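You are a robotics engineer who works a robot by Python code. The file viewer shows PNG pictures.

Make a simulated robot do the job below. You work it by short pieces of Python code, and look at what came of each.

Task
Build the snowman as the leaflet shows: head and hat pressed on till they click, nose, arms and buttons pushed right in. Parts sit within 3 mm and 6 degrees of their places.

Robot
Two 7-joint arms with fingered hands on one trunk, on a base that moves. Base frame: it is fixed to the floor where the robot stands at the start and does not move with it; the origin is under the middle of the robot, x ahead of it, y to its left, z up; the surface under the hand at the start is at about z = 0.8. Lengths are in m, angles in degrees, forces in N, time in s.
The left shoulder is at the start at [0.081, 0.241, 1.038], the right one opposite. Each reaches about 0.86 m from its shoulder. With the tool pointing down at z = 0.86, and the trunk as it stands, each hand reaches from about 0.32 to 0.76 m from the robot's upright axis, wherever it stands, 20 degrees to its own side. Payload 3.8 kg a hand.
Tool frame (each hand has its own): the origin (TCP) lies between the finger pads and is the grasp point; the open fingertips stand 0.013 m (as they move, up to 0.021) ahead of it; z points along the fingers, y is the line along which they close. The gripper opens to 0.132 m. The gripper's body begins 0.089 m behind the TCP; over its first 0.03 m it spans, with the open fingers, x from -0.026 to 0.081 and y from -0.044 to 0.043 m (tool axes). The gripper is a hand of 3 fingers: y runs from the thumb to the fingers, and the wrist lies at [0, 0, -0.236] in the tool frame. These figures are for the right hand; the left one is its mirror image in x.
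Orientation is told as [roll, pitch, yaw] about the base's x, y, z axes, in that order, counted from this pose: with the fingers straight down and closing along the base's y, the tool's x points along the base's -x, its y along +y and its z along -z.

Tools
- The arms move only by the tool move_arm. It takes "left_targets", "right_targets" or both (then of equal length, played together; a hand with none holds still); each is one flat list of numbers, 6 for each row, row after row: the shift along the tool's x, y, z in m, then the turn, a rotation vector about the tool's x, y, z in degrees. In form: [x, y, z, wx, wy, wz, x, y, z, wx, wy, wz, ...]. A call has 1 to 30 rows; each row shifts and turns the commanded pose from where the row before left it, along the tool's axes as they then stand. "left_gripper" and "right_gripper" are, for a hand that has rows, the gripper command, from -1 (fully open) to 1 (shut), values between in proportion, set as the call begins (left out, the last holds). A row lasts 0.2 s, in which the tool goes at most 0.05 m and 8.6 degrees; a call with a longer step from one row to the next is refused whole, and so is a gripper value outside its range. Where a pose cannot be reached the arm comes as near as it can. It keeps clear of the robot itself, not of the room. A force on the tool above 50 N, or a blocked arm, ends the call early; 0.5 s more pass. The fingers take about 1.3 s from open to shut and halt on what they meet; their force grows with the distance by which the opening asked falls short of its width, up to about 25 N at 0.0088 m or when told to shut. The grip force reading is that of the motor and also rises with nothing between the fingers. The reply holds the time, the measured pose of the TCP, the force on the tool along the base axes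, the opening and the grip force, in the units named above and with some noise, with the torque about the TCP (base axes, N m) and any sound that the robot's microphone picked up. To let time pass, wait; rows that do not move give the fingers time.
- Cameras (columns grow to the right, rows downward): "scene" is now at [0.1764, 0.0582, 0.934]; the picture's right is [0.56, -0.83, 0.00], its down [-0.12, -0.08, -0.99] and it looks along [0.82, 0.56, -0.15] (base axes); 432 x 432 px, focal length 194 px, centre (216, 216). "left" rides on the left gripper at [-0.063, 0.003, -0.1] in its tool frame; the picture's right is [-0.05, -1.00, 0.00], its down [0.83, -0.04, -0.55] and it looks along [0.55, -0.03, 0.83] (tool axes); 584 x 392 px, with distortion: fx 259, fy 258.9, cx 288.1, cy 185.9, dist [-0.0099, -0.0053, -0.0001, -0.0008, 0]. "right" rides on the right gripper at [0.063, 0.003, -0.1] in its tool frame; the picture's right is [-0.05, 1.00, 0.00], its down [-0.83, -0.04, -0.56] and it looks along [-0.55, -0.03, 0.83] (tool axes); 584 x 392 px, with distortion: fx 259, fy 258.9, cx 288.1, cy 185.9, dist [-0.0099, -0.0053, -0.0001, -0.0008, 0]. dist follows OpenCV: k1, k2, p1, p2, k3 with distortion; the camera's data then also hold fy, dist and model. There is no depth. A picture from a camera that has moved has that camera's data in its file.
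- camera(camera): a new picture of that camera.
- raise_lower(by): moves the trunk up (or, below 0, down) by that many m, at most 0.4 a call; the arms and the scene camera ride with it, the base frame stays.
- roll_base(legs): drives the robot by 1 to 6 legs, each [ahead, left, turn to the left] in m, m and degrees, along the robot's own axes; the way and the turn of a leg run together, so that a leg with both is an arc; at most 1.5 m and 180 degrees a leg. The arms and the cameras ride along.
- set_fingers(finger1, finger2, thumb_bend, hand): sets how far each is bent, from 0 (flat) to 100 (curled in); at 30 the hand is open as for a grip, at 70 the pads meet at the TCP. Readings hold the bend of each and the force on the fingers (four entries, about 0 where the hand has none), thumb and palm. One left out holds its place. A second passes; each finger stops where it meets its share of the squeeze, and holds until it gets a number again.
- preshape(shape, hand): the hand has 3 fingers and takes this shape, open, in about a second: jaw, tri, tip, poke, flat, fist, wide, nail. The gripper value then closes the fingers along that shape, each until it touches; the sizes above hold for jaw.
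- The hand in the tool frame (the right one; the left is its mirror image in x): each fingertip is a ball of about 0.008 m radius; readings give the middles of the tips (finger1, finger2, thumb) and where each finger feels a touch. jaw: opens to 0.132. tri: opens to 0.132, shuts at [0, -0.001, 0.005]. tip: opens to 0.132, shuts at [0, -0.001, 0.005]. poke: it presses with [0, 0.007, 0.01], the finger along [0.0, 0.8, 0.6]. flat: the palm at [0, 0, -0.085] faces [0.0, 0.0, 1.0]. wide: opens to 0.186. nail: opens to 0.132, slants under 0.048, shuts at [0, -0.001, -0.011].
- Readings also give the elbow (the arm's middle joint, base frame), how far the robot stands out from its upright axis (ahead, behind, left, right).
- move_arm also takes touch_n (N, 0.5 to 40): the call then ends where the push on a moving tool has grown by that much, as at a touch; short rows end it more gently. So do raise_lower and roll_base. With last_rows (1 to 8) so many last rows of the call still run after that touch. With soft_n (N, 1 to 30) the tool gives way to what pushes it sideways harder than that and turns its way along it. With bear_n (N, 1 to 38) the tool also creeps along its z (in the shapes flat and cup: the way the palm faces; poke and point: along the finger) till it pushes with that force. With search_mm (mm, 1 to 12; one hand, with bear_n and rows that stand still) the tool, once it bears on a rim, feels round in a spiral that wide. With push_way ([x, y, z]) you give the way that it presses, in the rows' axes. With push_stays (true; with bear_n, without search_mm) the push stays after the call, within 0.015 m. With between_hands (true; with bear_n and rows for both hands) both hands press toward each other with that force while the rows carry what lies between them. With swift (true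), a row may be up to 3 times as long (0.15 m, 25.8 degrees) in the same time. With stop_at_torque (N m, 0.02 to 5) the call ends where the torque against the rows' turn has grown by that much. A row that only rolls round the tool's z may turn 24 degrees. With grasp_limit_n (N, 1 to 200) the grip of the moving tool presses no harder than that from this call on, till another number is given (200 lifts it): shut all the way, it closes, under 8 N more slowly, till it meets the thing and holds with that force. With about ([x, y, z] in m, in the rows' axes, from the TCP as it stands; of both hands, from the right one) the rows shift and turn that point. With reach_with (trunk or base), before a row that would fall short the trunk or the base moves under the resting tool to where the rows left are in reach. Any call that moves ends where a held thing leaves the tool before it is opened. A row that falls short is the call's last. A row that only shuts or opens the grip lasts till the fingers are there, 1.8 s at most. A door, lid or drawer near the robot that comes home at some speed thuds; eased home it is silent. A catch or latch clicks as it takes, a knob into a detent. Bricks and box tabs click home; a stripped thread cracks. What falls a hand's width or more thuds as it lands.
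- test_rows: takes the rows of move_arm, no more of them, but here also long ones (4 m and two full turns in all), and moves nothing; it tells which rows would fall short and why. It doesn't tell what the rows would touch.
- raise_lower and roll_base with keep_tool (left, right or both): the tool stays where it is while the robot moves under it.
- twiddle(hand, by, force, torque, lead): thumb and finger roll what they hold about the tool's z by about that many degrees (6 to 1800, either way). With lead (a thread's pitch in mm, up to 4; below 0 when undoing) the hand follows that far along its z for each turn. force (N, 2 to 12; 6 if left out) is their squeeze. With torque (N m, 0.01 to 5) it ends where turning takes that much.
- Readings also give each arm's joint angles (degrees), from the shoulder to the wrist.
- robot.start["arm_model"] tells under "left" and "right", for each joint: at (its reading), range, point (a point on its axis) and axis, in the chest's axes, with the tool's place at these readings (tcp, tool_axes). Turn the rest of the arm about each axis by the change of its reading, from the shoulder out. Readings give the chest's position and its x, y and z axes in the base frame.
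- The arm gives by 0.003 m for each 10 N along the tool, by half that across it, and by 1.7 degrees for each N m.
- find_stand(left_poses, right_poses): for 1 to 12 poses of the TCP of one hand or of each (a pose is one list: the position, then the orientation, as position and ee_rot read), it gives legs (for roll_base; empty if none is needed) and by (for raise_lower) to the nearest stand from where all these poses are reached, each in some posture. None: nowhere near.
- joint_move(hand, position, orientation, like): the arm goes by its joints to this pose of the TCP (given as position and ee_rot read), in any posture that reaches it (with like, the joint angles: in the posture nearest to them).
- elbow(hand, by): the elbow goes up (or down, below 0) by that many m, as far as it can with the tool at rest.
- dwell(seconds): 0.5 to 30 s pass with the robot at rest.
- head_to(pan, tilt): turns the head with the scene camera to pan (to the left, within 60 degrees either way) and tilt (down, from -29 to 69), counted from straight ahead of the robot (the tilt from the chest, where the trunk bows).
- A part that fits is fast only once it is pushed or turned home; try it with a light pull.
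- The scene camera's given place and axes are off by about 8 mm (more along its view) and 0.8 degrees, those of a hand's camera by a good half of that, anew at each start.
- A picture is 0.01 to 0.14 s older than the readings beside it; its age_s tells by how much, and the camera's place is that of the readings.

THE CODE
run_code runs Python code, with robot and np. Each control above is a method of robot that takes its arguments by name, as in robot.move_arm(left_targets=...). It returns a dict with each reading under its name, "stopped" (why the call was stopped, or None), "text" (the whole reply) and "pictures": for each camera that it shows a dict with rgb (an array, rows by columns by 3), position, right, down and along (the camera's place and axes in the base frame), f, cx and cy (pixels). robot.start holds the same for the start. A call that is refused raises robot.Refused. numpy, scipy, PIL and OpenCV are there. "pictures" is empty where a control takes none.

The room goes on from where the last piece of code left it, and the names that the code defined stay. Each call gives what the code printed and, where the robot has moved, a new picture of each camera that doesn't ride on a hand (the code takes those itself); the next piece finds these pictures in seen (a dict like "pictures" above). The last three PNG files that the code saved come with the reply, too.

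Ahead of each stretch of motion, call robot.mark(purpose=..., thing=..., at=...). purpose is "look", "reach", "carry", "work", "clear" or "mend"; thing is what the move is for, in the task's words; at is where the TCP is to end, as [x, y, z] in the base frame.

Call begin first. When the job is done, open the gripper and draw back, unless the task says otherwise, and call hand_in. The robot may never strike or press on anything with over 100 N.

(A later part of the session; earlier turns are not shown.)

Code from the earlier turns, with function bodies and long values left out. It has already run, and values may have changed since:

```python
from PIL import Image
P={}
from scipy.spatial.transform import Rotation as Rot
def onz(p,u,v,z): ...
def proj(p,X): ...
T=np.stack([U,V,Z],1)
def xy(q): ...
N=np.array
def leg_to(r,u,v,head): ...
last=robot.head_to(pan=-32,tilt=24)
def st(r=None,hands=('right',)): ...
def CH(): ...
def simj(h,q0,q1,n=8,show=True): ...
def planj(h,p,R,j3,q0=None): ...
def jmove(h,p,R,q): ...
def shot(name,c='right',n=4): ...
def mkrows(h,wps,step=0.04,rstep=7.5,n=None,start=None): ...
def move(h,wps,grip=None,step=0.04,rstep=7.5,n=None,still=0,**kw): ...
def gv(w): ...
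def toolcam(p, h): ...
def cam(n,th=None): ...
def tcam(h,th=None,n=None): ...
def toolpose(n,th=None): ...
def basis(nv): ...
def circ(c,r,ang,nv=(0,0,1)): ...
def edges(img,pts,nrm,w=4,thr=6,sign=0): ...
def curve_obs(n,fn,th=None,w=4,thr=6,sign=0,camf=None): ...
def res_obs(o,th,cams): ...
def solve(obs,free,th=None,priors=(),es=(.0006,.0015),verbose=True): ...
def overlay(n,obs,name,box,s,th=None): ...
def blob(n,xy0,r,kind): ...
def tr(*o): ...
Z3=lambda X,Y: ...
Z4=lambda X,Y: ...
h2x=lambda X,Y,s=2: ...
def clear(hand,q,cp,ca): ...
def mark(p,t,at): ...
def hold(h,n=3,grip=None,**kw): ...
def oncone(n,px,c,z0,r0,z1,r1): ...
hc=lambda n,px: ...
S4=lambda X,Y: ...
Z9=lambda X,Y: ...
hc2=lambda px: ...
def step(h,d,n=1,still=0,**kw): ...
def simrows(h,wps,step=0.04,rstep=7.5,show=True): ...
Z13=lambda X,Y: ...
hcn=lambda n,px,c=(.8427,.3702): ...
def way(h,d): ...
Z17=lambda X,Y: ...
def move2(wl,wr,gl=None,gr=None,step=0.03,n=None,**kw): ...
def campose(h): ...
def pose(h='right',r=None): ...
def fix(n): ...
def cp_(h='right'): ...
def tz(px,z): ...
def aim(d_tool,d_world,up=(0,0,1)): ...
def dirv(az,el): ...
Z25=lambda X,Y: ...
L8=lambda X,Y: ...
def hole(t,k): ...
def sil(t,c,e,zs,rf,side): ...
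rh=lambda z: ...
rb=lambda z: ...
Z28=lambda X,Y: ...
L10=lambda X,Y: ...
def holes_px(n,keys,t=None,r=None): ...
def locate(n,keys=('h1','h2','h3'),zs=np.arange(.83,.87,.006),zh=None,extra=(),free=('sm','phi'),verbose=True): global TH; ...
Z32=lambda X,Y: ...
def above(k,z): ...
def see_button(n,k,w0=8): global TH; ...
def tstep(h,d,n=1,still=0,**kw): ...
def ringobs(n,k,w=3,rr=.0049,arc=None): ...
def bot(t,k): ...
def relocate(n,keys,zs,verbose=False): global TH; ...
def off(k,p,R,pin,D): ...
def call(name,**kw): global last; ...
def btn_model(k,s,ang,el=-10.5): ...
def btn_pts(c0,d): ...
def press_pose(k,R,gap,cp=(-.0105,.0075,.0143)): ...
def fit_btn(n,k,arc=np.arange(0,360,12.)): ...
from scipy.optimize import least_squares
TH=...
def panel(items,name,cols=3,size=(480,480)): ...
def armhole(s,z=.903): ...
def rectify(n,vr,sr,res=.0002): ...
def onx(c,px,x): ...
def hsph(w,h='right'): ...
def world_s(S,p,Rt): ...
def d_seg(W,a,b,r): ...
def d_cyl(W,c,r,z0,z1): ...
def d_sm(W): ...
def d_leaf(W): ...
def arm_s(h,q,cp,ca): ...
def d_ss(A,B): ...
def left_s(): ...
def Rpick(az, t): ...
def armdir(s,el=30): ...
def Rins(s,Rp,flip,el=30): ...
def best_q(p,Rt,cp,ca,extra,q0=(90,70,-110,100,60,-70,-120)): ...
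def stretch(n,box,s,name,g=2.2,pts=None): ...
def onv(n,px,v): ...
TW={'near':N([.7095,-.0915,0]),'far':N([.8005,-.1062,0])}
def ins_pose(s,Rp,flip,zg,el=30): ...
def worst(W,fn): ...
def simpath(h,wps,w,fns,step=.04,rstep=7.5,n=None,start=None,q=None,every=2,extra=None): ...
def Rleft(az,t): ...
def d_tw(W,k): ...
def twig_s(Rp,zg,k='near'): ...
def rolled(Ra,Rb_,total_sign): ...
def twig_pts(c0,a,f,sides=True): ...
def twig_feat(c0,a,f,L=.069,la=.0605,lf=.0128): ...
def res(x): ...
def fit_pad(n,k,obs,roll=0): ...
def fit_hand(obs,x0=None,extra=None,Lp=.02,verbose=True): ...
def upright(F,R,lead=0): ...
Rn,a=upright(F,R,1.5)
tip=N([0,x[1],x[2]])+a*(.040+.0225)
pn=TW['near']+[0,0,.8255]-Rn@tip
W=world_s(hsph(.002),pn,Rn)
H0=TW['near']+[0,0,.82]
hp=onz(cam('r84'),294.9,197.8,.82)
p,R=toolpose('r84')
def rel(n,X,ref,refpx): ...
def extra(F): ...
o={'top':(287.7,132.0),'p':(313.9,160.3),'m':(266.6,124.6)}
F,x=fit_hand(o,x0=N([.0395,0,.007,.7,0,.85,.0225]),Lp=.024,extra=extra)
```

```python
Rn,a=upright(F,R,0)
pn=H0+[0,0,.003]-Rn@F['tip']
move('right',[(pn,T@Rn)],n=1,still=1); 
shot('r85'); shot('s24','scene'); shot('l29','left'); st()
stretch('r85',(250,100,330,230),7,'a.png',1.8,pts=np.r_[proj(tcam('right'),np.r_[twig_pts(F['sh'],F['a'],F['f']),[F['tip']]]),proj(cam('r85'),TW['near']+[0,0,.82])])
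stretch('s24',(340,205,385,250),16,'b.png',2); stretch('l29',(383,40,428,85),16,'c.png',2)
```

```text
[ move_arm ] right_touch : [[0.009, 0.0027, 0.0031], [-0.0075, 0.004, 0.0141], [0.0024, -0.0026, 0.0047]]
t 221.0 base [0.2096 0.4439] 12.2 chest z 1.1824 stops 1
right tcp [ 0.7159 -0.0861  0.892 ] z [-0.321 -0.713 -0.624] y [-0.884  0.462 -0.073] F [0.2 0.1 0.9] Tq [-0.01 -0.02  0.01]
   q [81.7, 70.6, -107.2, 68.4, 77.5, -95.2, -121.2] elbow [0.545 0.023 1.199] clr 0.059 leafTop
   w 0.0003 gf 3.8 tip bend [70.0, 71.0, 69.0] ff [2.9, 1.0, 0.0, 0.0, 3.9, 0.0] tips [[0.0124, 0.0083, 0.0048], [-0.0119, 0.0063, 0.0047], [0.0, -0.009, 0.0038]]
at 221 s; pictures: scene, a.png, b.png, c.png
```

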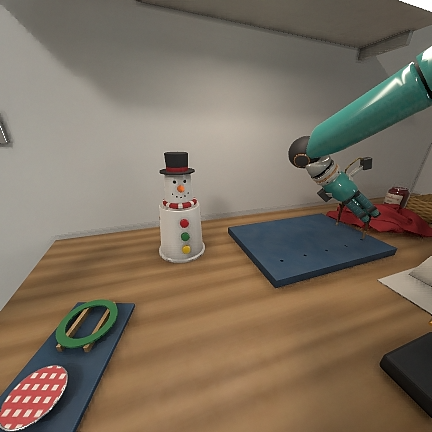

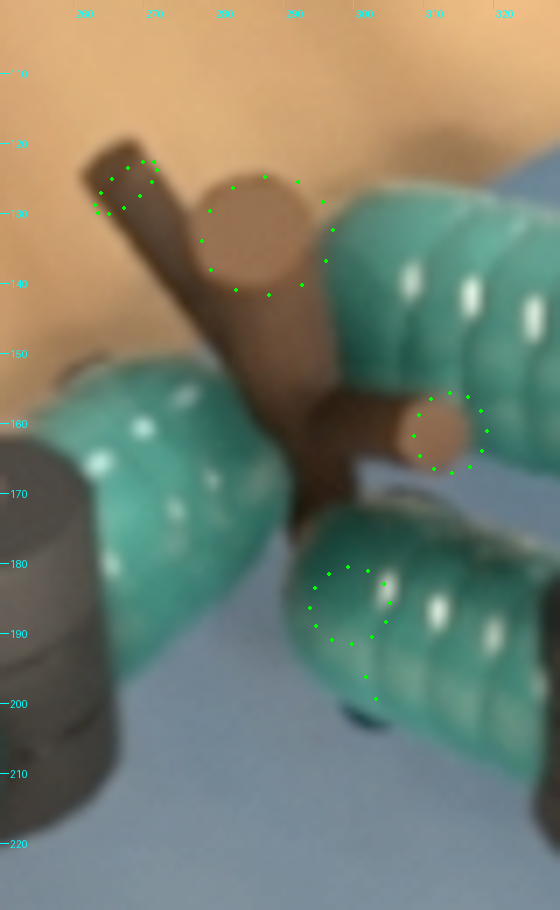

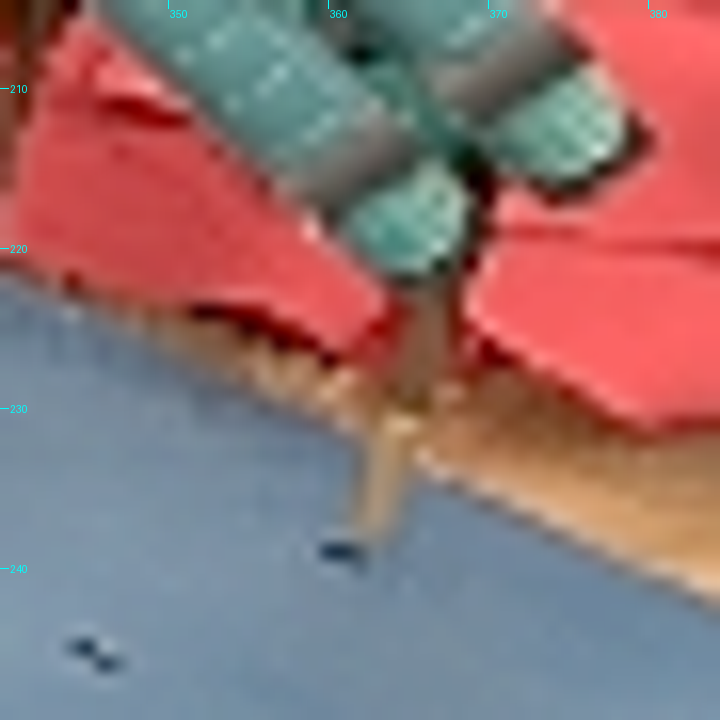

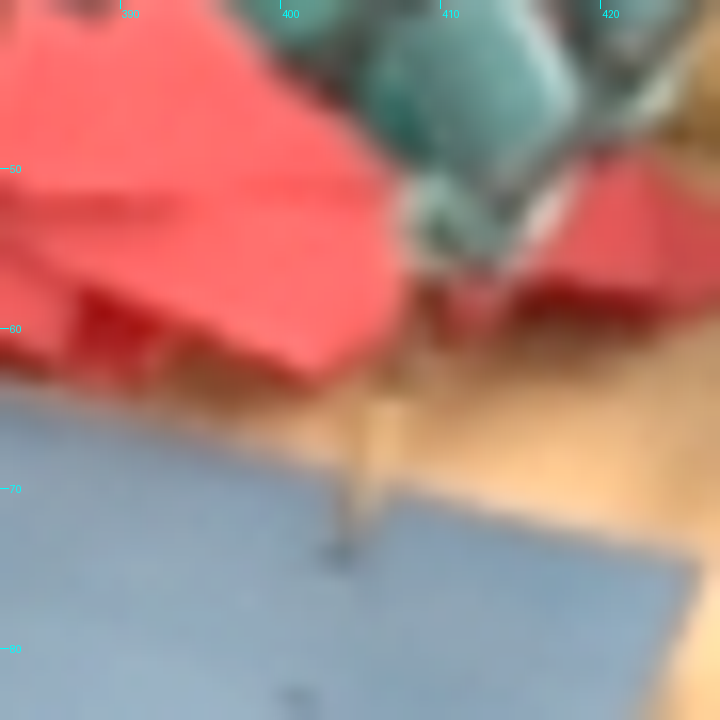

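```python
TH['e_r85']=TH['e_r84'].copy(); hp=onz(cam('r85'),302,199.0,.82); print(hp); TH['e_r85'][:2]+=(TW['near']-hp)[:2]; fix('r85'); p,R=toolpose('r85')
def extra(F):
    t=p+R@F['tip']; s=p+R@F['sh']
    return np.r_[(rel('s24',t,H0,(361.1,238.9))-N((362.4,239.2)))/N([.35,.7]),(rel('s24',s,H0,(361.1,238.9))-N((364.5,230.4)))/N([.35,.7]),
                 (rel('l29',t,H0,(403.4,74.2))-N((404.6,73.8)))/N([.4,.8]),(rel('l29',s,H0,(403.4,74.2))-N((406.7,64.2)))/N([.4,.8])]
o={'top':(285.1,132.3),'p':(311.3,161.3),'m':(265.6,124.0)}
F,x=fit_hand(o,x0=N([.0395,0,.007,.7,0,.85,.0225]),Lp=.024); print(p+R@F['tip']-H0,R@F['a'],extra(F).round(1))
F,x=fit_hand(o,x0=N([.0395,0,.007,.7,0,.85,.0225]),Lp=.024,extra=extra); print(p+R@F['tip']-H0,R@F['a'],extra(F).round(1))
```

```text
[ 0.7094 -0.0924  0.82  ]
x [0.0385 0.0012 0.0082] t 38.3 yaw 4.3 roll 44.4 pin 0.024 res 1.2 tip [-0.0489  0.0059  0.0469]
[ 0.0004 -0.      0.0051] [ 0.0006  0.007  -1.    ] [-2.4 -2.9 -0.1 -1.7 -1.7 -1.8  0.7 -0.6]
x [0.0386 0.0015 0.0089] t 38.9 yaw 5.1 roll 44.4 pin 0.025586584464869992 res 1.88 tip [-0.0498  0.0071  0.049 ]
[-0.0012 -0.0005  0.003 ] [-0.0156  0.0048 -0.9999] [-1.1 -1.5  1.2 -1.1 -1.  -0.7  1.6 -0.3]
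at 221 s; pictures: none, as the robot has not moved
```

```python
R=pose('right')[1]
rows=[np.r_[R.T@xy(N([.0024,0,-.001])),0,0,0]]+[np.r_[R.T@xy(N([0,0,-.004])),0,0,0]]*3
r=call('move_arm',right_targets=[float(x) for x in np.ravel(rows)],touch_n=1.5); st()
shot('r86'); shot('s25','scene'); shot('l30','left')
stretch('r86',(250,100,330,230),7,'a.png',1.8,pts=np.r_[proj(tcam('right'),np.r_[twig_pts(F['sh'],F['a'],F['f']),[F['tip']]]),proj(cam('r86'),TW['near']+[0,0,.82])])
stretch('s25',(340,205,385,250),16,'b.png',2); stretch('l30',(383,40,428,85),16,'c.png',2)
```

```text
STOPPED move_arm : stopped in row 4 (right hand): the force on the tool changed by as much as was asked; the commanded pose now lies on the row's line, as far along as the tool go
   [ move_arm ] right_touch : [[0.0076, 0.0035, 0.0018], [-0.007, 0.005, 0.0144], [0.002, -0.0032, 0.0048]]
t 222.2 base [0.2096 0.4439] 12.2 chest z 1.1824 stops 1
right tcp [ 0.7187 -0.0872  0.8892] z [-0.324 -0.71  -0.625] y [-0.882  0.466 -0.072] F [-0.4 -0.4 -0.4] Tq [ 0.01 -0.01  0.02]
   q [81.2, 69.8, -106.9, 67.2, 77.5, -94.9, -121.6] elbow [0.549 0.028 1.198] clr 0.058 leafTop
   w 0.0002 gf 3.7 tip bend [70.0, 71.0, 69.0] ff [2.1, 0.7, 0.1, 0.0, 2.9, 0.0] tips [[0.0124, 0.0083, 0.0048], [-0.0119, 0.0063, 0.0047], [0.0, -0.009, 0.0038]]
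at 222 s; pictures: scene, a.png, b.png, c.png
```

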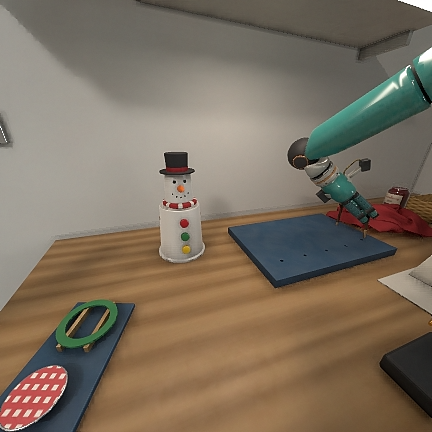

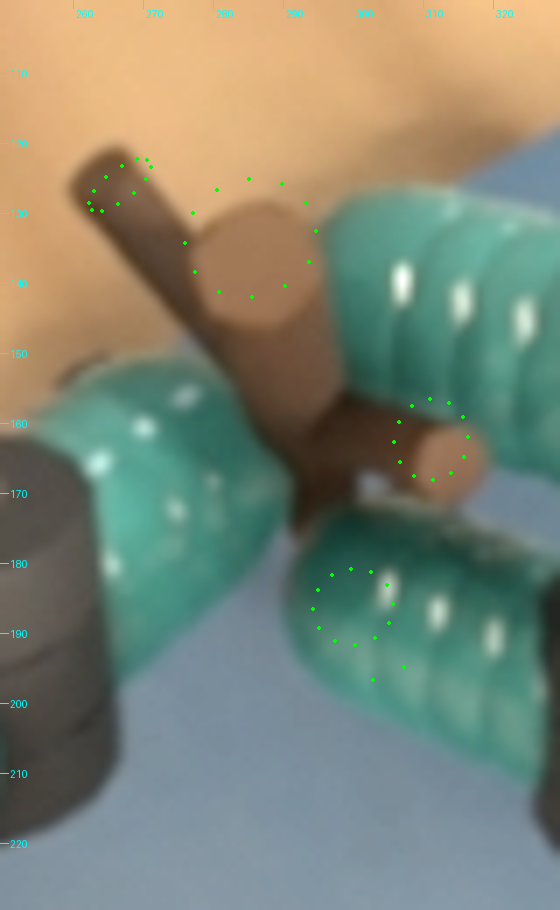

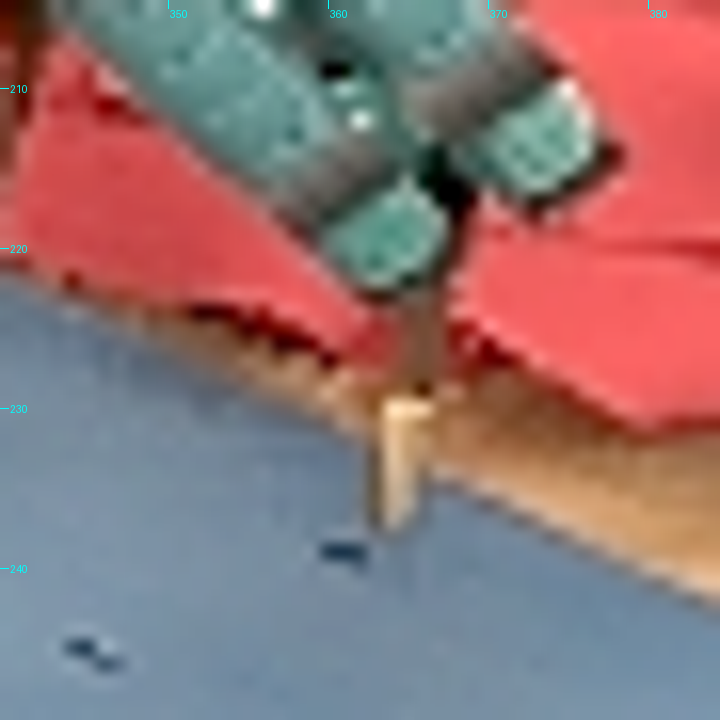

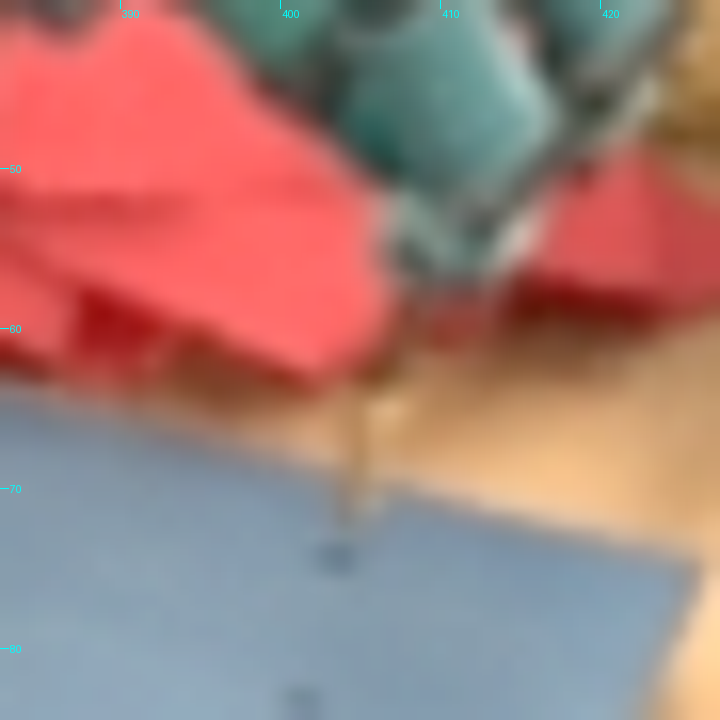

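```python
def tw_model(x,G):
    t=x[3]; a=N([-np.cos(t),x[4],np.sin(t)]); a/=np.linalg.norm(a)
    w=np.cross(a,[0,1,0.]); w/=np.linalg.norm(w); y=np.cross(w,a)
    f=w*np.cos(x[5])+y*np.sin(x[5]); c0=N([0,x[1],x[2]])+a*x[0]
    L,la,lf,lj,r1,r2,Lp=G
    return dict(sh=c0,a=a,f=f,top=c0-a*L,p=c0-a*la+f*lf,m=c0-a*la-f*lf,j=c0-a*lj,tip=c0+a*Lp,r1=r1,r2=r2)
def cyl_sil(o,A,B,r,s,side):
    d=(B-A)/np.linalg.norm(B-A); v=A-o; v=v-d*(v@d); D=np.linalg.norm(v); v/=D; n=np.cross(d,v)
    e=side*n*np.sqrt(1-(r/D)**2)-v*(r/D); return A+(B-A)*N(s)[:,None]+r*e
def tw_curves(F,o,e=0):
    an=np.arange(0,360,15.)+e; ds=e*.01
    C={'topc':circ(F['top'],F['r1'],an,F['a']),'pc':circ(F['p'],F['r2'],an,F['p']-F['j']),'mc':circ(F['m'],F['r2'],an,F['m']-F['j'])}
    for sd in (1,-1):
        C['ms%d'%sd]=cyl_sil(o,F['m'],F['j'],F['r2'],np.arange(.08,.8,.06)+ds,sd)
        C['ps%d'%sd]=cyl_sil(o,F['p'],F['j'],F['r2'],np.arange(.1,.7,.1)+ds,sd)
        C['s%d'%sd]=cyl_sil(o,F['top'],F['sh'],F['r1'],np.arange(.04,1,.035)+ds,sd)
    return C
def inside_cyl(o,X,A,B,r):
    """does the sight line o->X pass through the cylinder A-B (also behind X)"""
    out=[]; 
    for x in X:
        d=(x-o)/np.linalg.norm(x-o); s=np.linspace(0,1,60)[:,None]; Q=A+(B-A)*s-o; dist=np.linalg.norm(Q-(Q@d)[:,None]*d,axis=1); out.append(dist.min()<r)
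    return N(out)
def tw_obs(n,x,G,w=2.5):
    c=tcam('right'); o=c['position']; F=tw_model(x,G); C=tw_curves(F,o); C2=tw_curves(F,o,.5); O=[]
    rgb=P[n]['rgb'].astype(float)
    for k in C:
        a=proj(c,C[k]); b=proj(c,C2[k]); t=b-a; t/=np.linalg.norm(t,axis=1)[:,None]; nr=np.stack([t[:,1],-t[:,0]],1)
        e,ok=edges(P[n]['rgb'],a,nr,w,5,0)
        if k=='mc': ok&=((C[k]-F['m'])@(F['m']-F['j']-(F['m']-o)*((F['m']-F['j'])@(F['m']-o))/((F['m']-o)@(F['m']-o)))>0)
        if k[0]=='m': ok&=~inside_cyl(o,C[k],F['top'],F['sh'],F['r1']*1.25)
        if k[:2]=='ps': ok&=~inside_cyl(o,C[k],F['top'],F['sh'],F['r1']*1.15)
        if k[0]=='s':
            ok&=~inside_cyl(o,C[k],F['p'],F['j'],F['r2']*1.4)&~inside_cyl(o,C[k],F['m'],F['j'],F['r2']*1.3)
            tips=N(P[n]['tips'])
            for tp in tips[1:]: ok&=~inside_cyl(o,C[k],tp,tp+N([0,np.sign(tp[1])*.015,-.017]),.0095)
        O.append((k,e,nr,ok))
    return O
def tw_fit(X,G,freeG=False,its=(3.5,2.5,2),prior=None):
    names=list(X); c=tcam('right'); o=c['position']; G=N(G); G0=G.copy()
    for w in its:
        OB={n:tw_obs(n,X[n],G,w) for n in names}
        def res(v):
            g=G.copy(); r=[]
            if freeG: g[1:6]=v[-5:]; r.append((g-G0)[1:6]/.001)
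            for i,n in enumerate(names):
                x=v[6*i:6*i+6]; F=tw_model(x,g); C=tw_curves(F,o)
                for k,e,nr,ok in OB[n]: r.append((((proj(c,C[k])-e)*nr).sum(1))[ok]/.3)
                if prior and n in prior: r.append(prior[n](F,x))
            return np.concatenate(r)
        v0=np.concatenate([X[n][:6] for n in names]+([G[1:6]] if freeG else []))
        sc=np.concatenate([[.001,.001,.001,.02,.02,.05]]*len(names)+([[.001]*5] if freeG else []))
        s=least_squares(res,v0,x_scale=sc,loss='soft_l1'); X={n:s.x[6*i:6*i+6] for i,n in enumerate(names)}
        if freeG: G[1:6]=s.x[-5:]
    for n in names: print(n,X[n][:3],'t %.1f yaw %.1f roll %.1f'%tuple(np.degrees(X[n][3:6])),'tip',tw_model(X[n],G)['tip'])
    print('G',G,'rms',np.sqrt(np.mean(s.fun**2))*.3); return X,G,OB
def tw_show(n,x,G,OB,name,box=(250,100,330,230),s=7):
    from PIL import ImageDraw
    c=tcam('right'); F=tw_model(x,G); C=tw_curves(F,c['position'])
    pts=np.concatenate([proj(c,C[k])[ok] for k,e,nr,ok in OB[n]]+[proj(c,F['tip'])]); stretch(n,box,s,name,1.8,pts=pts)
G=N([.0689,.0607,.0129,.0430,.0033,.0021,.024])
X={'r78':N([.0393,.0001,.0052,*np.radians([27.2,-.1,27.8])])}
for n,o in [('r80',{'top':(290.0,118.8),'p':(307.0,155.3),'m':(275.5,113.5)}),('r81',{'top':(290.4,127),'p':(311.5,160.3),'m':(272.0,118.5),'tip':(295.5,205.3)}),('r85',{'top':(285.1,132.3),'p':(311.3,161.3),'m':(265.6,124.0)}),('r86',{'top':(286.3,137.3),'p':(313.8,165.5),'m':(264,125.5)})]:
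    X[n]=fit_hand(o,x0=N([.0393 if n!='r86' else .035,0,.007,.6,0,.7,.024]),Lp=.024)[1][:6]
pri={'r78':lambda F,x:N([(x[0]-.0393)/.0005,(x[3]-np.radians(27.2))/.008])}
X,G,OB=tw_fit(X,G,True,prior=pri)
im=Image.new('RGB',(1680,910))
for i,n in enumerate(['r78','r81','r86']): tw_show(n,X[n],G,OB,'t.png'); im.paste(Image.open('t.png'),(560*i,0))
im.save('a.png')
```

```text
x [0.0383 0.0003 0.0072] t 26.6 yaw -1.2 roll 28.2 pin 0.024 res 0.97 tip [-0.0557 -0.001   0.0351]
x [0.0385 0.0011 0.0076] t 33.7 yaw 0.4 roll 36.5 pin 0.024539843040000394 res 0.83 tip [-0.0525  0.0016  0.0427]
x [0.0384 0.0012 0.0082] t 38.4 yaw 4.4 roll 44.4 pin 0.024 res 1.19 tip [-0.0488  0.0059  0.0469]
x [0.0349 0.0012 0.0079] t 44.9 yaw 3.1 roll 46.8 pin 0.024 res 0.91 tip [-0.0416  0.0044  0.0495]
r78 [0.0393 0.0002 0.0049] t 27.1 yaw -0.2 roll 28.1 tip [-0.0564 -0.0001  0.0337]
r80 [0.0377 0.0004 0.0069] t 27.6 yaw -1.2 roll 28.4 tip [-0.0547 -0.0009  0.0355]
r81 [0.0372 0.001  0.0076] t 35.6 yaw 0.2 roll 36.7 tip [-0.0498  0.0012  0.0432]
r85 [0.0366 0.0014 0.0083] t 40.5 yaw 4.2 roll 44.3 tip [-0.0459  0.0058  0.0475]
r86 [0.0328 0.0016 0.0077] t 46.1 yaw 3.5 roll 46.5 tip [-0.0393  0.005   0.0486]
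G [0.0689 0.0609 0.0128 0.0429 0.0033 0.002  0.024 ] rms 0.3682362478611853
at 222 s; pictures: t.png, a.png
```

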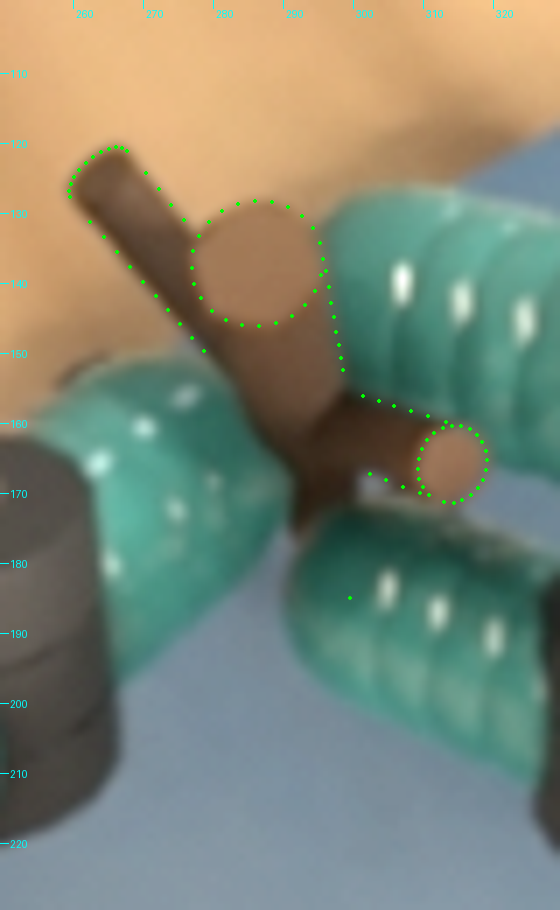

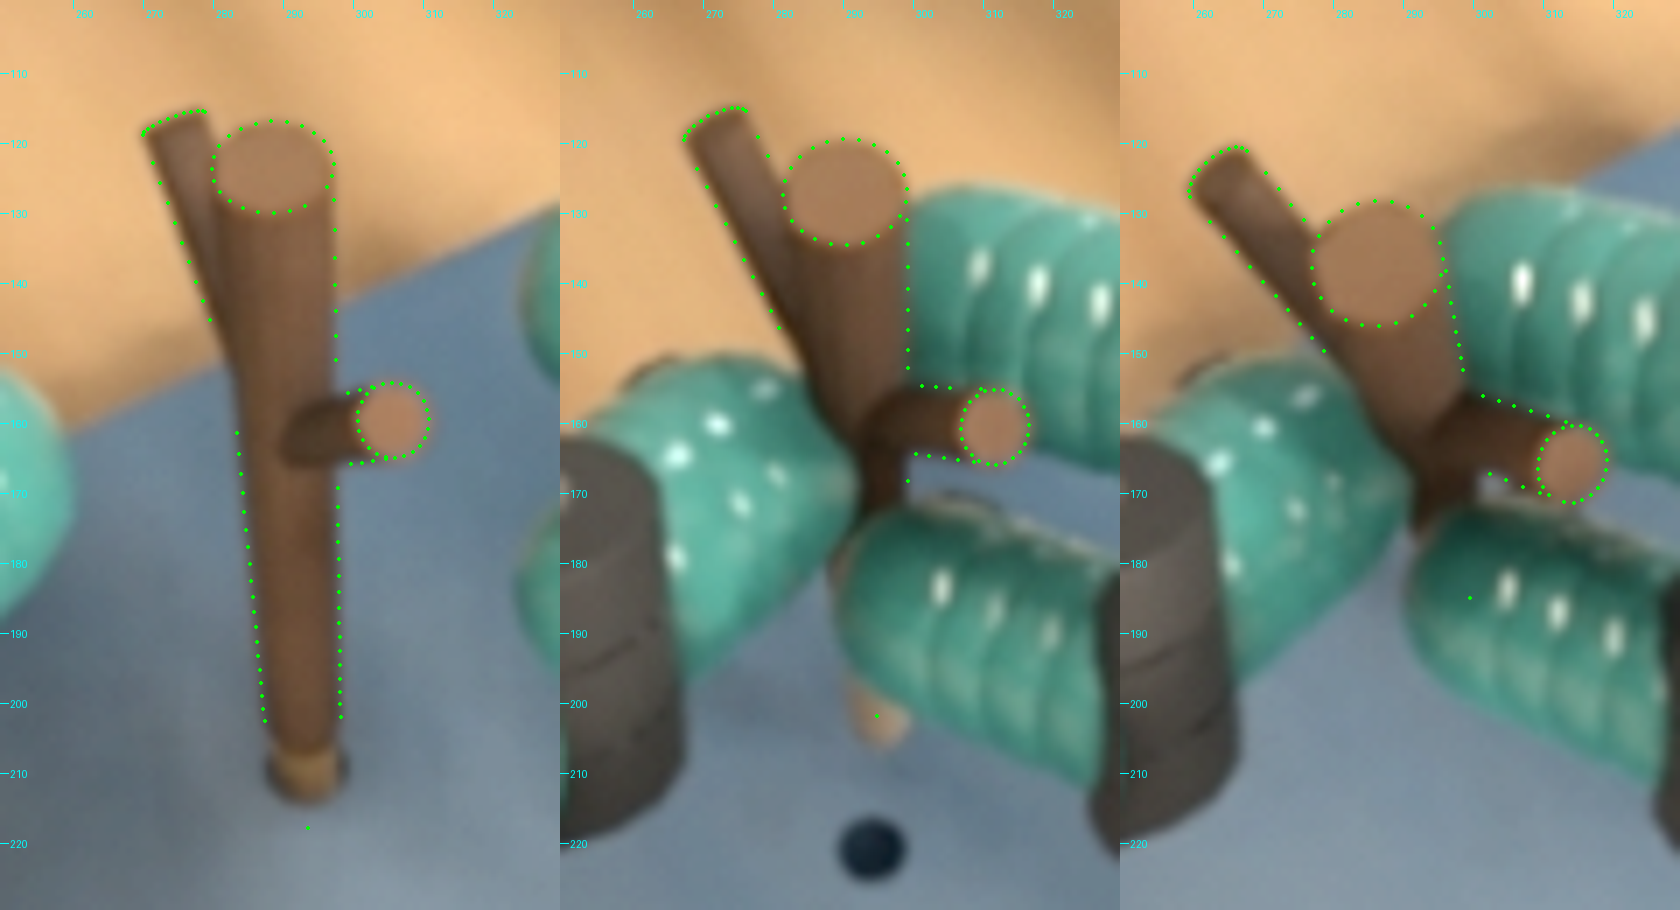

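```python
X['r83']=N([.037,.001,.008,*np.radians([40.5,.5,48])]); X['r84']=N([.037,.0013,.008,*np.radians([40,2.8,46.6])])
X,G,OB=tw_fit(X,G,False,its=(2.5,2))
TH['e_r81']=np.zeros(6); hp=onz(cam('r81'),294.3,220.8,.82); TH['e_r81'][:2]=(TW['near']-hp)[:2]
TH['e_r86']=TH['e_r85'].copy()
data=[('r81','s21',(367.9,229.4),(366.3,237.8),'l26',(409.3,62.3),(407.2,70.5)),('r83','s22',(370.2,229.2),(369.8,237.3),'l27',(410.4,62.2),(409.2,70.3)),
('r84','s23',(365.3,230.0),(362.9,239.3),'l28',(408.0,64.2),(405.6,73.5)),('r85','s24',(364.5,230.4),(362.4,239.2),'l29',(406.7,64.2),(404.6,73.8)),('r86','s25',(364.9,229.2),(363.9,237.8),'l30',(405.9,64.0),(404.6,72.5))]
for n,s,ssh,stp,l,lsh,ltp in data:
    p,R=toolpose(n); F=tw_model(X[n],G); t=p+R@F['tip']; sh=p+R@F['sh']
    print(n,TH['e_'+n][:2],'tip-H',t-H0,'res scene sh',(rel(s,sh,H0,(361.1,238.9))-ssh).round(1),'tip',(rel(s,t,H0,(361.1,238.9))-stp).round(1),'left sh',(rel(l,sh,H0,(403.4,74.2))-lsh).round(1),'tip',(rel(l,t,H0,(403.4,74.2))-ltp).round(1))
# the standing twig as the reference
print(rel('s20',H0+[0,0,.0095],H0,(361.1,238.9)),rel('l25',H0+[0,0,.0095],H0,(403.4,74.2)))
im=Image.new('RGB',(1440,720))
stretch('s19',(340,205,385,250),16,'t.png',2,pts=[rel('s19',H0+[0,0,z],H0,(361.1,238.9)) for z in (0,.0095,.03,.05,.078)]); im.paste(Image.open('t.png'),(0,0))
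stretch('l25',(383,40,428,85),16,'t.png',2,pts=[rel('l25',H0+[0,0,z],H0,(403.4,74.2)) for z in (0,.0095,.03,.05,.078)]); im.paste(Image.open('t.png'),(720,0)); im.save('a.png')
```

```text
r78 [0.0393 0.0002 0.0049] t 27.0 yaw -0.2 roll 28.1 tip [-0.0564 -0.0001  0.0337]
r80 [0.0377 0.0004 0.0069] t 27.6 yaw -1.2 roll 28.4 tip [-0.0547 -0.0009  0.0355]
r81 [0.0372 0.001  0.0076] t 35.6 yaw 0.1 roll 36.7 tip [-0.0498  0.0011  0.0432]
r85 [0.0366 0.0014 0.0083] t 40.5 yaw 4.2 roll 44.2 tip [-0.0459  0.0058  0.0475]
r86 [0.0328 0.0016 0.0077] t 46.1 yaw 3.4 roll 46.5 tip [-0.0393  0.005   0.0486]
r83 [0.0364 0.0015 0.008 ] t 40.8 yaw 1.2 roll 48.0 tip [-0.0457  0.0027  0.0475]
r84 [0.0366 0.0016 0.0082] t 40.3 yaw 3.0 roll 46.6 tip [-0.0461  0.0047  0.0473]
G [0.0689 0.0609 0.0128 0.0429 0.0033 0.002  0.024 ] rms 0.35094576916717707
r81 [-0.0001  0.0013] tip-H [-0.0053 -0.0083  0.0114] res scene sh [ 0.2 -1.8] tip [ 0.3 -2.1] left sh [ 0.3 -1. ] tip [ 0.1 -0.8]
r83 [-0.0002  0.0014] tip-H [-0.0095 -0.0123  0.0128] res scene sh [-0.3 -1.6] tip [-0.4 -1.6] left sh [ 0.5 -1.3] tip [ 0.1 -1.1]
r84 [-0.0008 -0.0001] tip-H [-0.0034  0.001   0.0078] res scene sh [ 0.4 -1.1] tip [ 0.1 -2.3] left sh [ 0.3 -1.1] tip [-0.1 -1.6]
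r85 [-0.0006  0.0007] tip-H [-0.0008 -0.0021  0.007 ] res scene sh [ 0.8 -1.7] tip [ 0.4 -2.5] left sh [ 0.9 -1.2] tip [ 0.1 -2.2]
r86 [-0.0006  0.0007] tip-H [ 0.0011 -0.0062  0.0077] res scene sh [-0.  -1.2] tip [-0.7 -1.9] left sh [ 0.9 -1.6] tip [-0.2 -1.8]
[362.1994 235.8222] [404.5796  70.8573]
at 222 s; pictures: t.png, a.png
```

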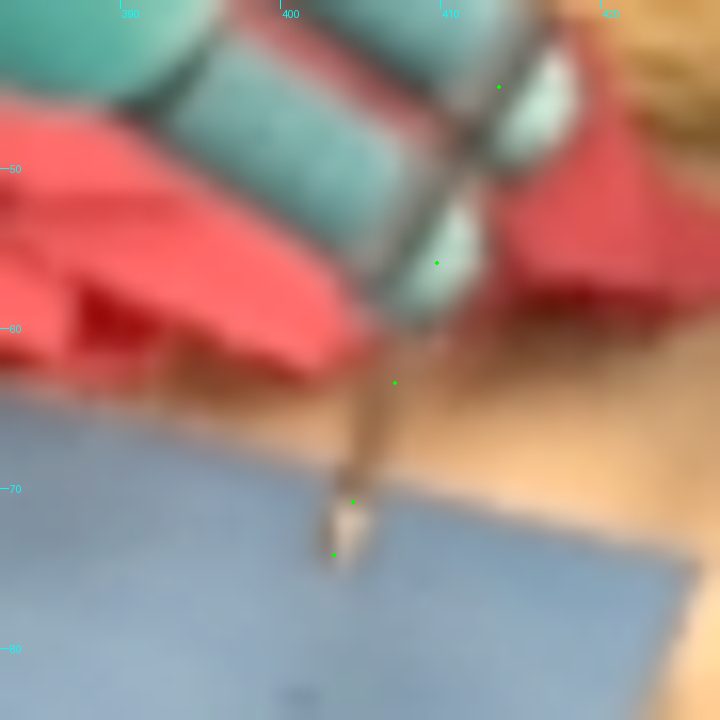

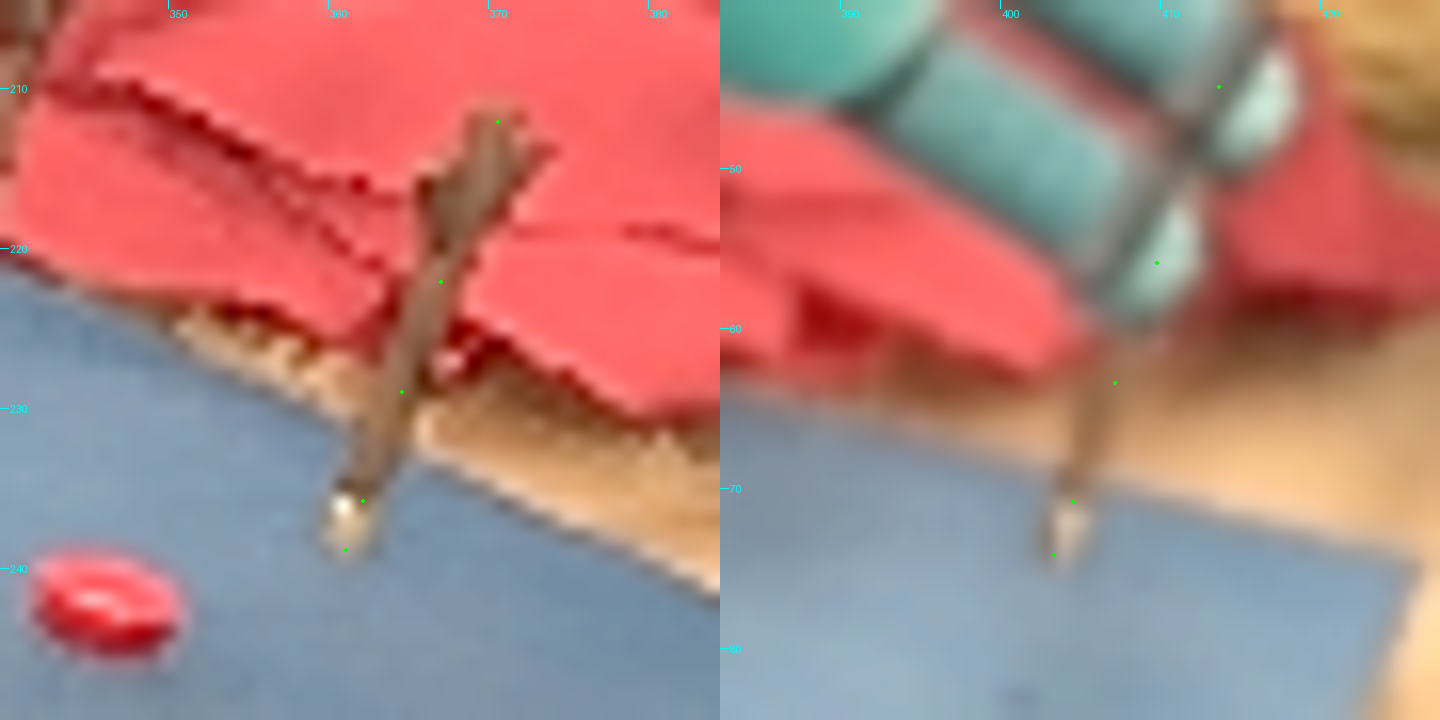

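```python
im=Image.new('RGB',(1168,1568))
for i,n in enumerate(['r84','r86']): im.paste(Image.fromarray(P[n]['rgb']).resize((1168,784),Image.BICUBIC),(0,784*i))
im.save('a.png')
```

```text
at 222 s; pictures: a.png
```

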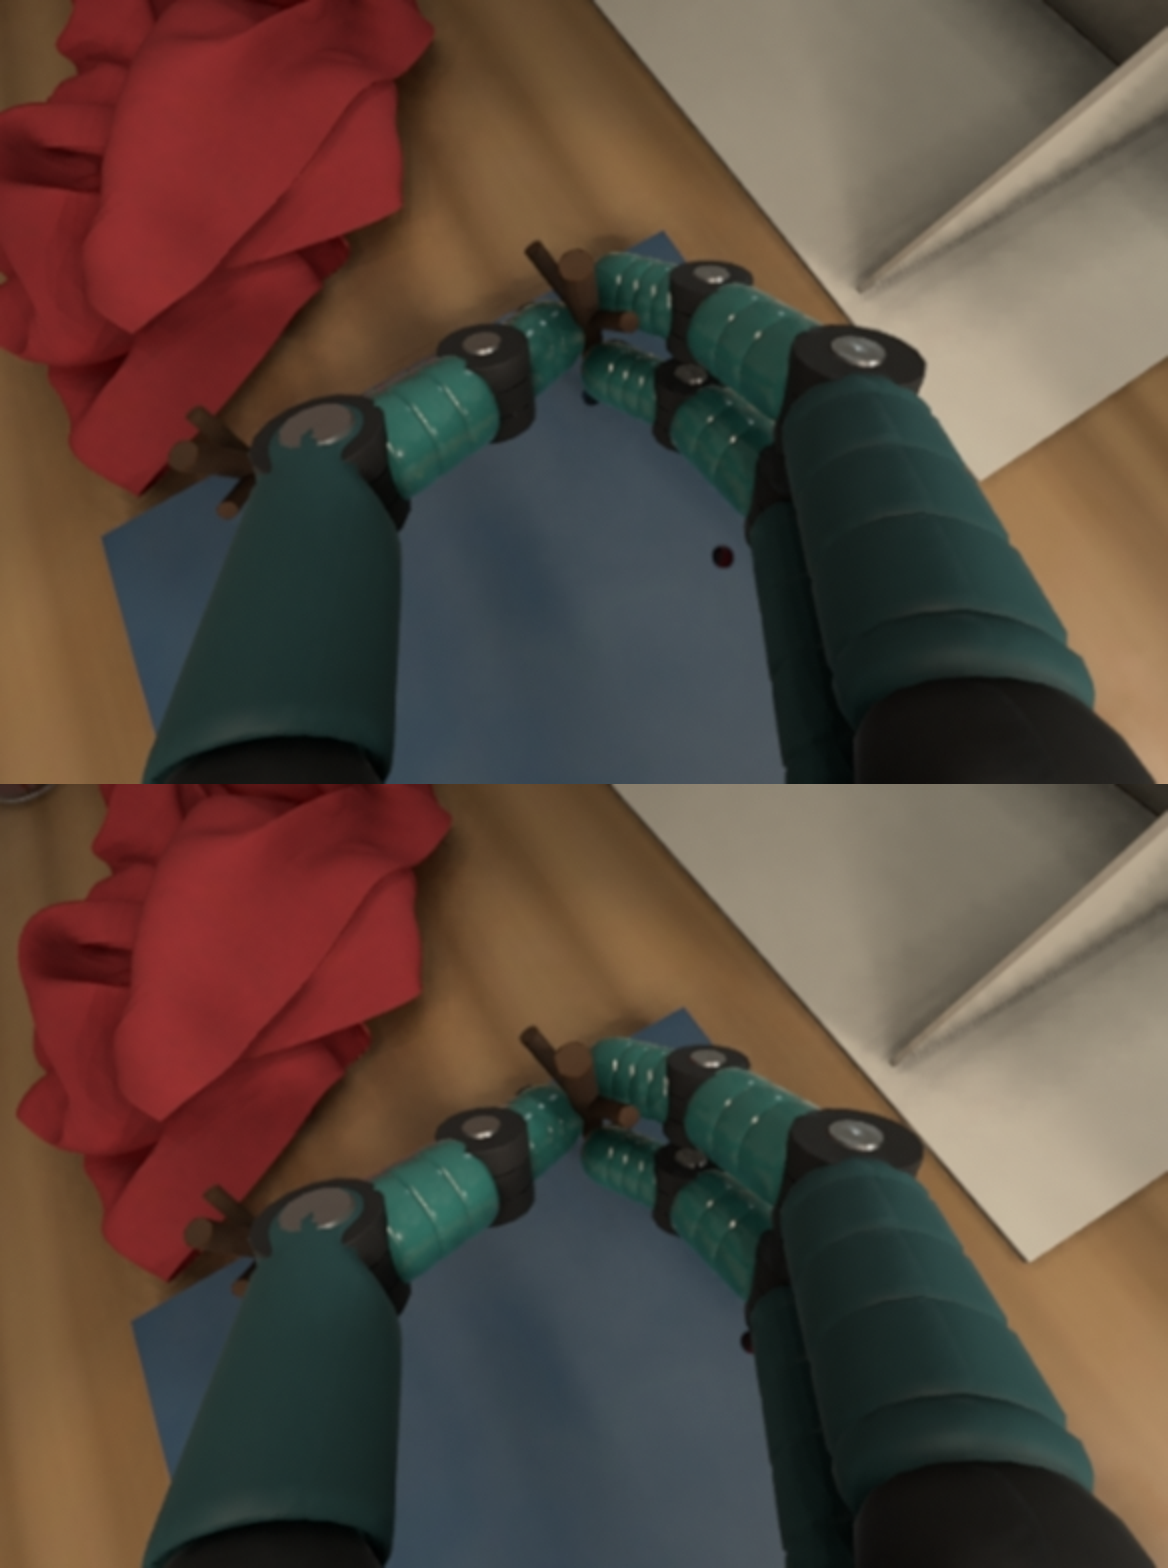

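```python
TH['C1']=onz(cam('r84'),332,116,.82)[:2]; TH['C2']=onz(cam('r84'),52,268,.82)[:2]; TH['Hr']=onz(cam('r84'),361,277.5,.82)[:2]; print(TH['C1'],TH['C2'],TH['Hr'])
def padline(t,k,s):
    c1,c2=np.r_[t['C1'],.82],np.r_[t['C2'],.82]; d=(c2-c1)/np.linalg.norm(c2-c1); n=N([-d[1],d[0],0]); s=N(s)[:,None]
    return {'r1':c1+d*s,'r2':c2-d*s,'f':c1+n*s,'b':c2+n*s}[k]
def isblue(n,px):
    im=P[n]['rgb'].astype(float); x=np.clip(px[:,0].round().astype(int),0,583); y=np.clip(px[:,1].round().astype(int),0,391); q=im[y,x]; return q
def pad_obs(n,w,holes=()):
    g=[]
    for k,s in [('r1',np.arange(.003,.09,.003)),('r2',np.arange(.003,.09,.003)),('f',np.arange(.003,.09,.003)),('b',np.arange(.003,.07,.003))]:
        o=curve_obs(n,lambda t,c,e,k=k,s=s:padline(t,k,s+e*.002),w=w,thr=6)
        A=isblue(n,o['e']+o['nr']*2.5); B=isblue(n,o['e']-o['nr']*2.5)
        bl=lambda q:(q[:,2]>q[:,1]*1.12)&(q[:,2]>q[:,0]*1.2); br=lambda q:q[:,0]>q[:,2]*1.4
        o['ok']&=(bl(A)&br(B))|(bl(B)&br(A)); g.append(o)
    for k in holes:
        fn=(lambda t:N([H0])) if k=='H0' else (lambda t:N([np.r_[t['Hr'],.82]]))
        px=blob(n,proj(cam(n),fn(TH))[0],9,'dark')
        for _ in range(3): g.append(dict(n=n,px=px,fn=fn))
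    return g
for n in ['r77','r78','r81','r83','r84','r85','r86']: print(n,proj(cam(n),[H0,np.r_[TH['Hr'],.82]]).round(1).tolist())
```

```text
[ 0.6497 -0.1351] [ 0.8885 -0.1352] [ 0.6987 -0.0214]
r77 [[290.4, 171.6], [354.0, 237.9]]
r78 [[293.2, 208.7], [376.0, 303.7]]
r81 [[294.3, 220.8], [365.9, 305.0]]
r83 [[294.0, 220.6], [365.6, 304.8]]
r84 [[294.9, 197.8], [361.0, 277.5]]
r85 [[302.0, 199.0], [370.6, 279.7]]
r86 [[306.0, 194.4], [376.5, 276.0]]
at 222 s; pictures: none, as the robot has not moved
```

```python
VS={'r77':('H0','Hr'),'r81':('H0',),'r83':('H0',),'r84':('Hr',),'r85':(),'r86':()}
VS['r77']=('Hr',)
for w in (4,2.5):
    g=sum([pad_obs(n,w,h) for n,h in VS.items()],[])+[dict(n='r77',px=N([290.3,171.7]),fn=lambda t:N([H0]))]
    TH=solve(g,['C1','C2','Hr']+['e_'+n for n in VS],es=(.0015,.0008),verbose=(w<3))
print([ (o['n'],int(o['ok'].sum())) for o in g if 'ok' in o])
G[6]=.027
for n,s,ssh,stp,l,lsh,ltp in data:
    p,R=toolpose(n); F=tw_model(X[n],G); t=p+R@(F['tip']+F['a']*.002)
    print(n,'tip-H',t-H0,'dir',R@F['a'],'tip res',(rel(s,t,H0,(361.1,238.9))-stp).round(1),(rel(l,t,H0,(403.4,74.2))-ltp).round(1), proj(cam(n),t).round(1))
```

```text
C1 [ 0.6501 -0.1364] +- [0.0005 0.0003]
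C2 [ 0.89   -0.1362] +- [0.0006 0.0003]
Hr [ 0.6993 -0.0212] +- [0.0004 0.0003]
e_r77 [-0.0007  0.0002  0.0005 -0.0001  0.     -0.    ] +- [0.0004 0.0004 0.0006 0.0008 0.0007 0.0007]
e_r81 [-0.0002  0.0012 -0.      0.0001  0.0001  0.0001] +- [0.0003 0.0003 0.0006 0.0008 0.0008 0.0007]
e_r83 [-0.0003  0.0012 -0.0001  0.0001  0.      0.0001] +- [0.0003 0.0003 0.0006 0.0008 0.0008 0.0007]
e_r84 [-0.0004 -0.0001 -0.0003 -0.     -0.     -0.0002] +- [0.0004 0.0003 0.0006 0.0008 0.0008 0.0007]
e_r85 [ 0.0001  0.0005 -0.0004  0.     -0.     -0.0001] +- [0.0005 0.0003 0.0006 0.0008 0.0008 0.0007]
e_r86 [-0.0014 -0.     -0.0003  0.      0.0001 -0.    ] +- [0.0004 0.0003 0.0006 0.0008 0.0008 0.0007]
rms 0.41
[('r77', 20), ('r77', 25), ('r77', 6), ('r77', 22), ('r81', 0), ('r81', 18), ('r81', 0), ('r81', 20), ('r83', 0), ('r83', 18), ('r83', 0), ('r83', 19), ('r84', 4), ('r84', 15), ('r84', 4), ('r84', 22), ('r85', 5), ('r85', 15), ('r85', 4), ('r85', 18), ('r86', 7), ('r86', 14), ('r86', 5), ('r86', 18)]
r81 tip-H [-0.0057 -0.0089  0.0064] dir [-0.0707 -0.1263 -0.9896] tip res [ 0.  -0.5] [-0.3  1. ] [[294.8 203.8]]
r83 tip-H [-0.0101 -0.0135  0.0079] dir [-0.1281 -0.1973 -0.972 ] tip res [-0.4  0.1] [-0.3  0.5] [[296.7 195.2]]
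r84 tip-H [-0.0032  0.001   0.0025] dir [-0.0324  0.0115 -0.9994] tip res [-0.6 -0.6] [-0.9  0.2] [[299.7 195.7]]
r85 tip-H [-0.0001 -0.0024  0.0016] dir [-0.015  -0.0272 -0.9995] tip res [-0.4 -0.9] [-0.8 -0.4] [[301.4 195.2]]
r86 tip-H [ 0.0002 -0.0075  0.0024] dir [-0.0477 -0.119  -0.9918] tip res [-0.6 -0.1] [-0.4  0. ] [[299.8 186.2]]
at 222 s; pictures: none, as the robot has not moved
```

```python
G[6]=.029
def meas_pad(n,x0):
    global TH
    TH['e_'+n]=np.zeros(6)
    for w in (4,2.5): TH=solve(pad_obs(n,w),['e_'+n],es=(.0015,.0006),verbose=False)
    fix(n); Xn,_,OB=tw_fit({n:x0},G,False,its=(5,3.5,2.5,2)); X[n]=Xn[n]; F=tw_model(X[n],G); p,R=toolpose(n)
    print('e',TH['e_'+n][:3],'tip-H',p+R@F['tip']-H0,'dir',R@F['a']); tw_show(n,X[n],G,OB,'a.png'); return F,p,R
fix('r86'); p,R=toolpose('r86'); F=tw_model(X['r86'],G)
Rn,a=upright(F,R,0); pn=H0+[0,0,.005]-Rn@F['tip']
move('right',[(pn,T@Rn)],n=2,still=0); st()
shot('r87'); shot('s26','scene'); shot('l31','left')
F,p,R=meas_pad('r87',X['r86'])
t=p+R@F['tip']
stretch('s26',(340,205,385,250),16,'b.png',2,pts=[rel('s26',t,H0,(361.1,238.9))]); stretch('l31',(383,40,428,85),16,'c.png',2,pts=[rel('l31',t,H0,(403.4,74.2))])
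```

```text
[ move_arm ] right_touch : [[0.0082, 0.0029, 0.003], [-0.007, 0.0051, 0.0138], [0.0023, -0.0021, 0.0048]]
t 223.1 base [0.2096 0.4439] 12.2 chest z 1.1824 stops 1
right tcp [ 0.7141 -0.0875  0.8916] z [-0.288 -0.632 -0.719] y [-0.879  0.472 -0.063] F [-0.3 -0.6 -0.3] Tq [-0.03  0.01 -0.01]
   q [81.7, 75.5, -104.4, 71.9, 79.7, -91.4, -122.6] elbow [0.53  0.007 1.211] clr 0.061 leafTop
   w 0.0 gf 3.3 tip bend [70.0, 70.0, 69.0] ff [1.8, 0.7, 0.0, 0.0, 2.4, 0.0] tips [[0.0124, 0.0083, 0.0048], [-0.0116, 0.0067, 0.0056], [0.0, -0.009, 0.0038]]
r87 [0.0328 0.002  0.0083] t 48.1 yaw 3.9 roll 49.2 tip [-0.0412  0.0061  0.0542]
G [0.0689 0.0609 0.0128 0.0429 0.0033 0.002  0.029 ] rms 0.43093246189074713
e [-0.0004 -0.0003  0.0019] tip-H [-0.002  -0.0018  0.0041] dir [-0.0207 -0.028  -0.9994]
at 223 s; pictures: scene, a.png, b.png, c.png
```

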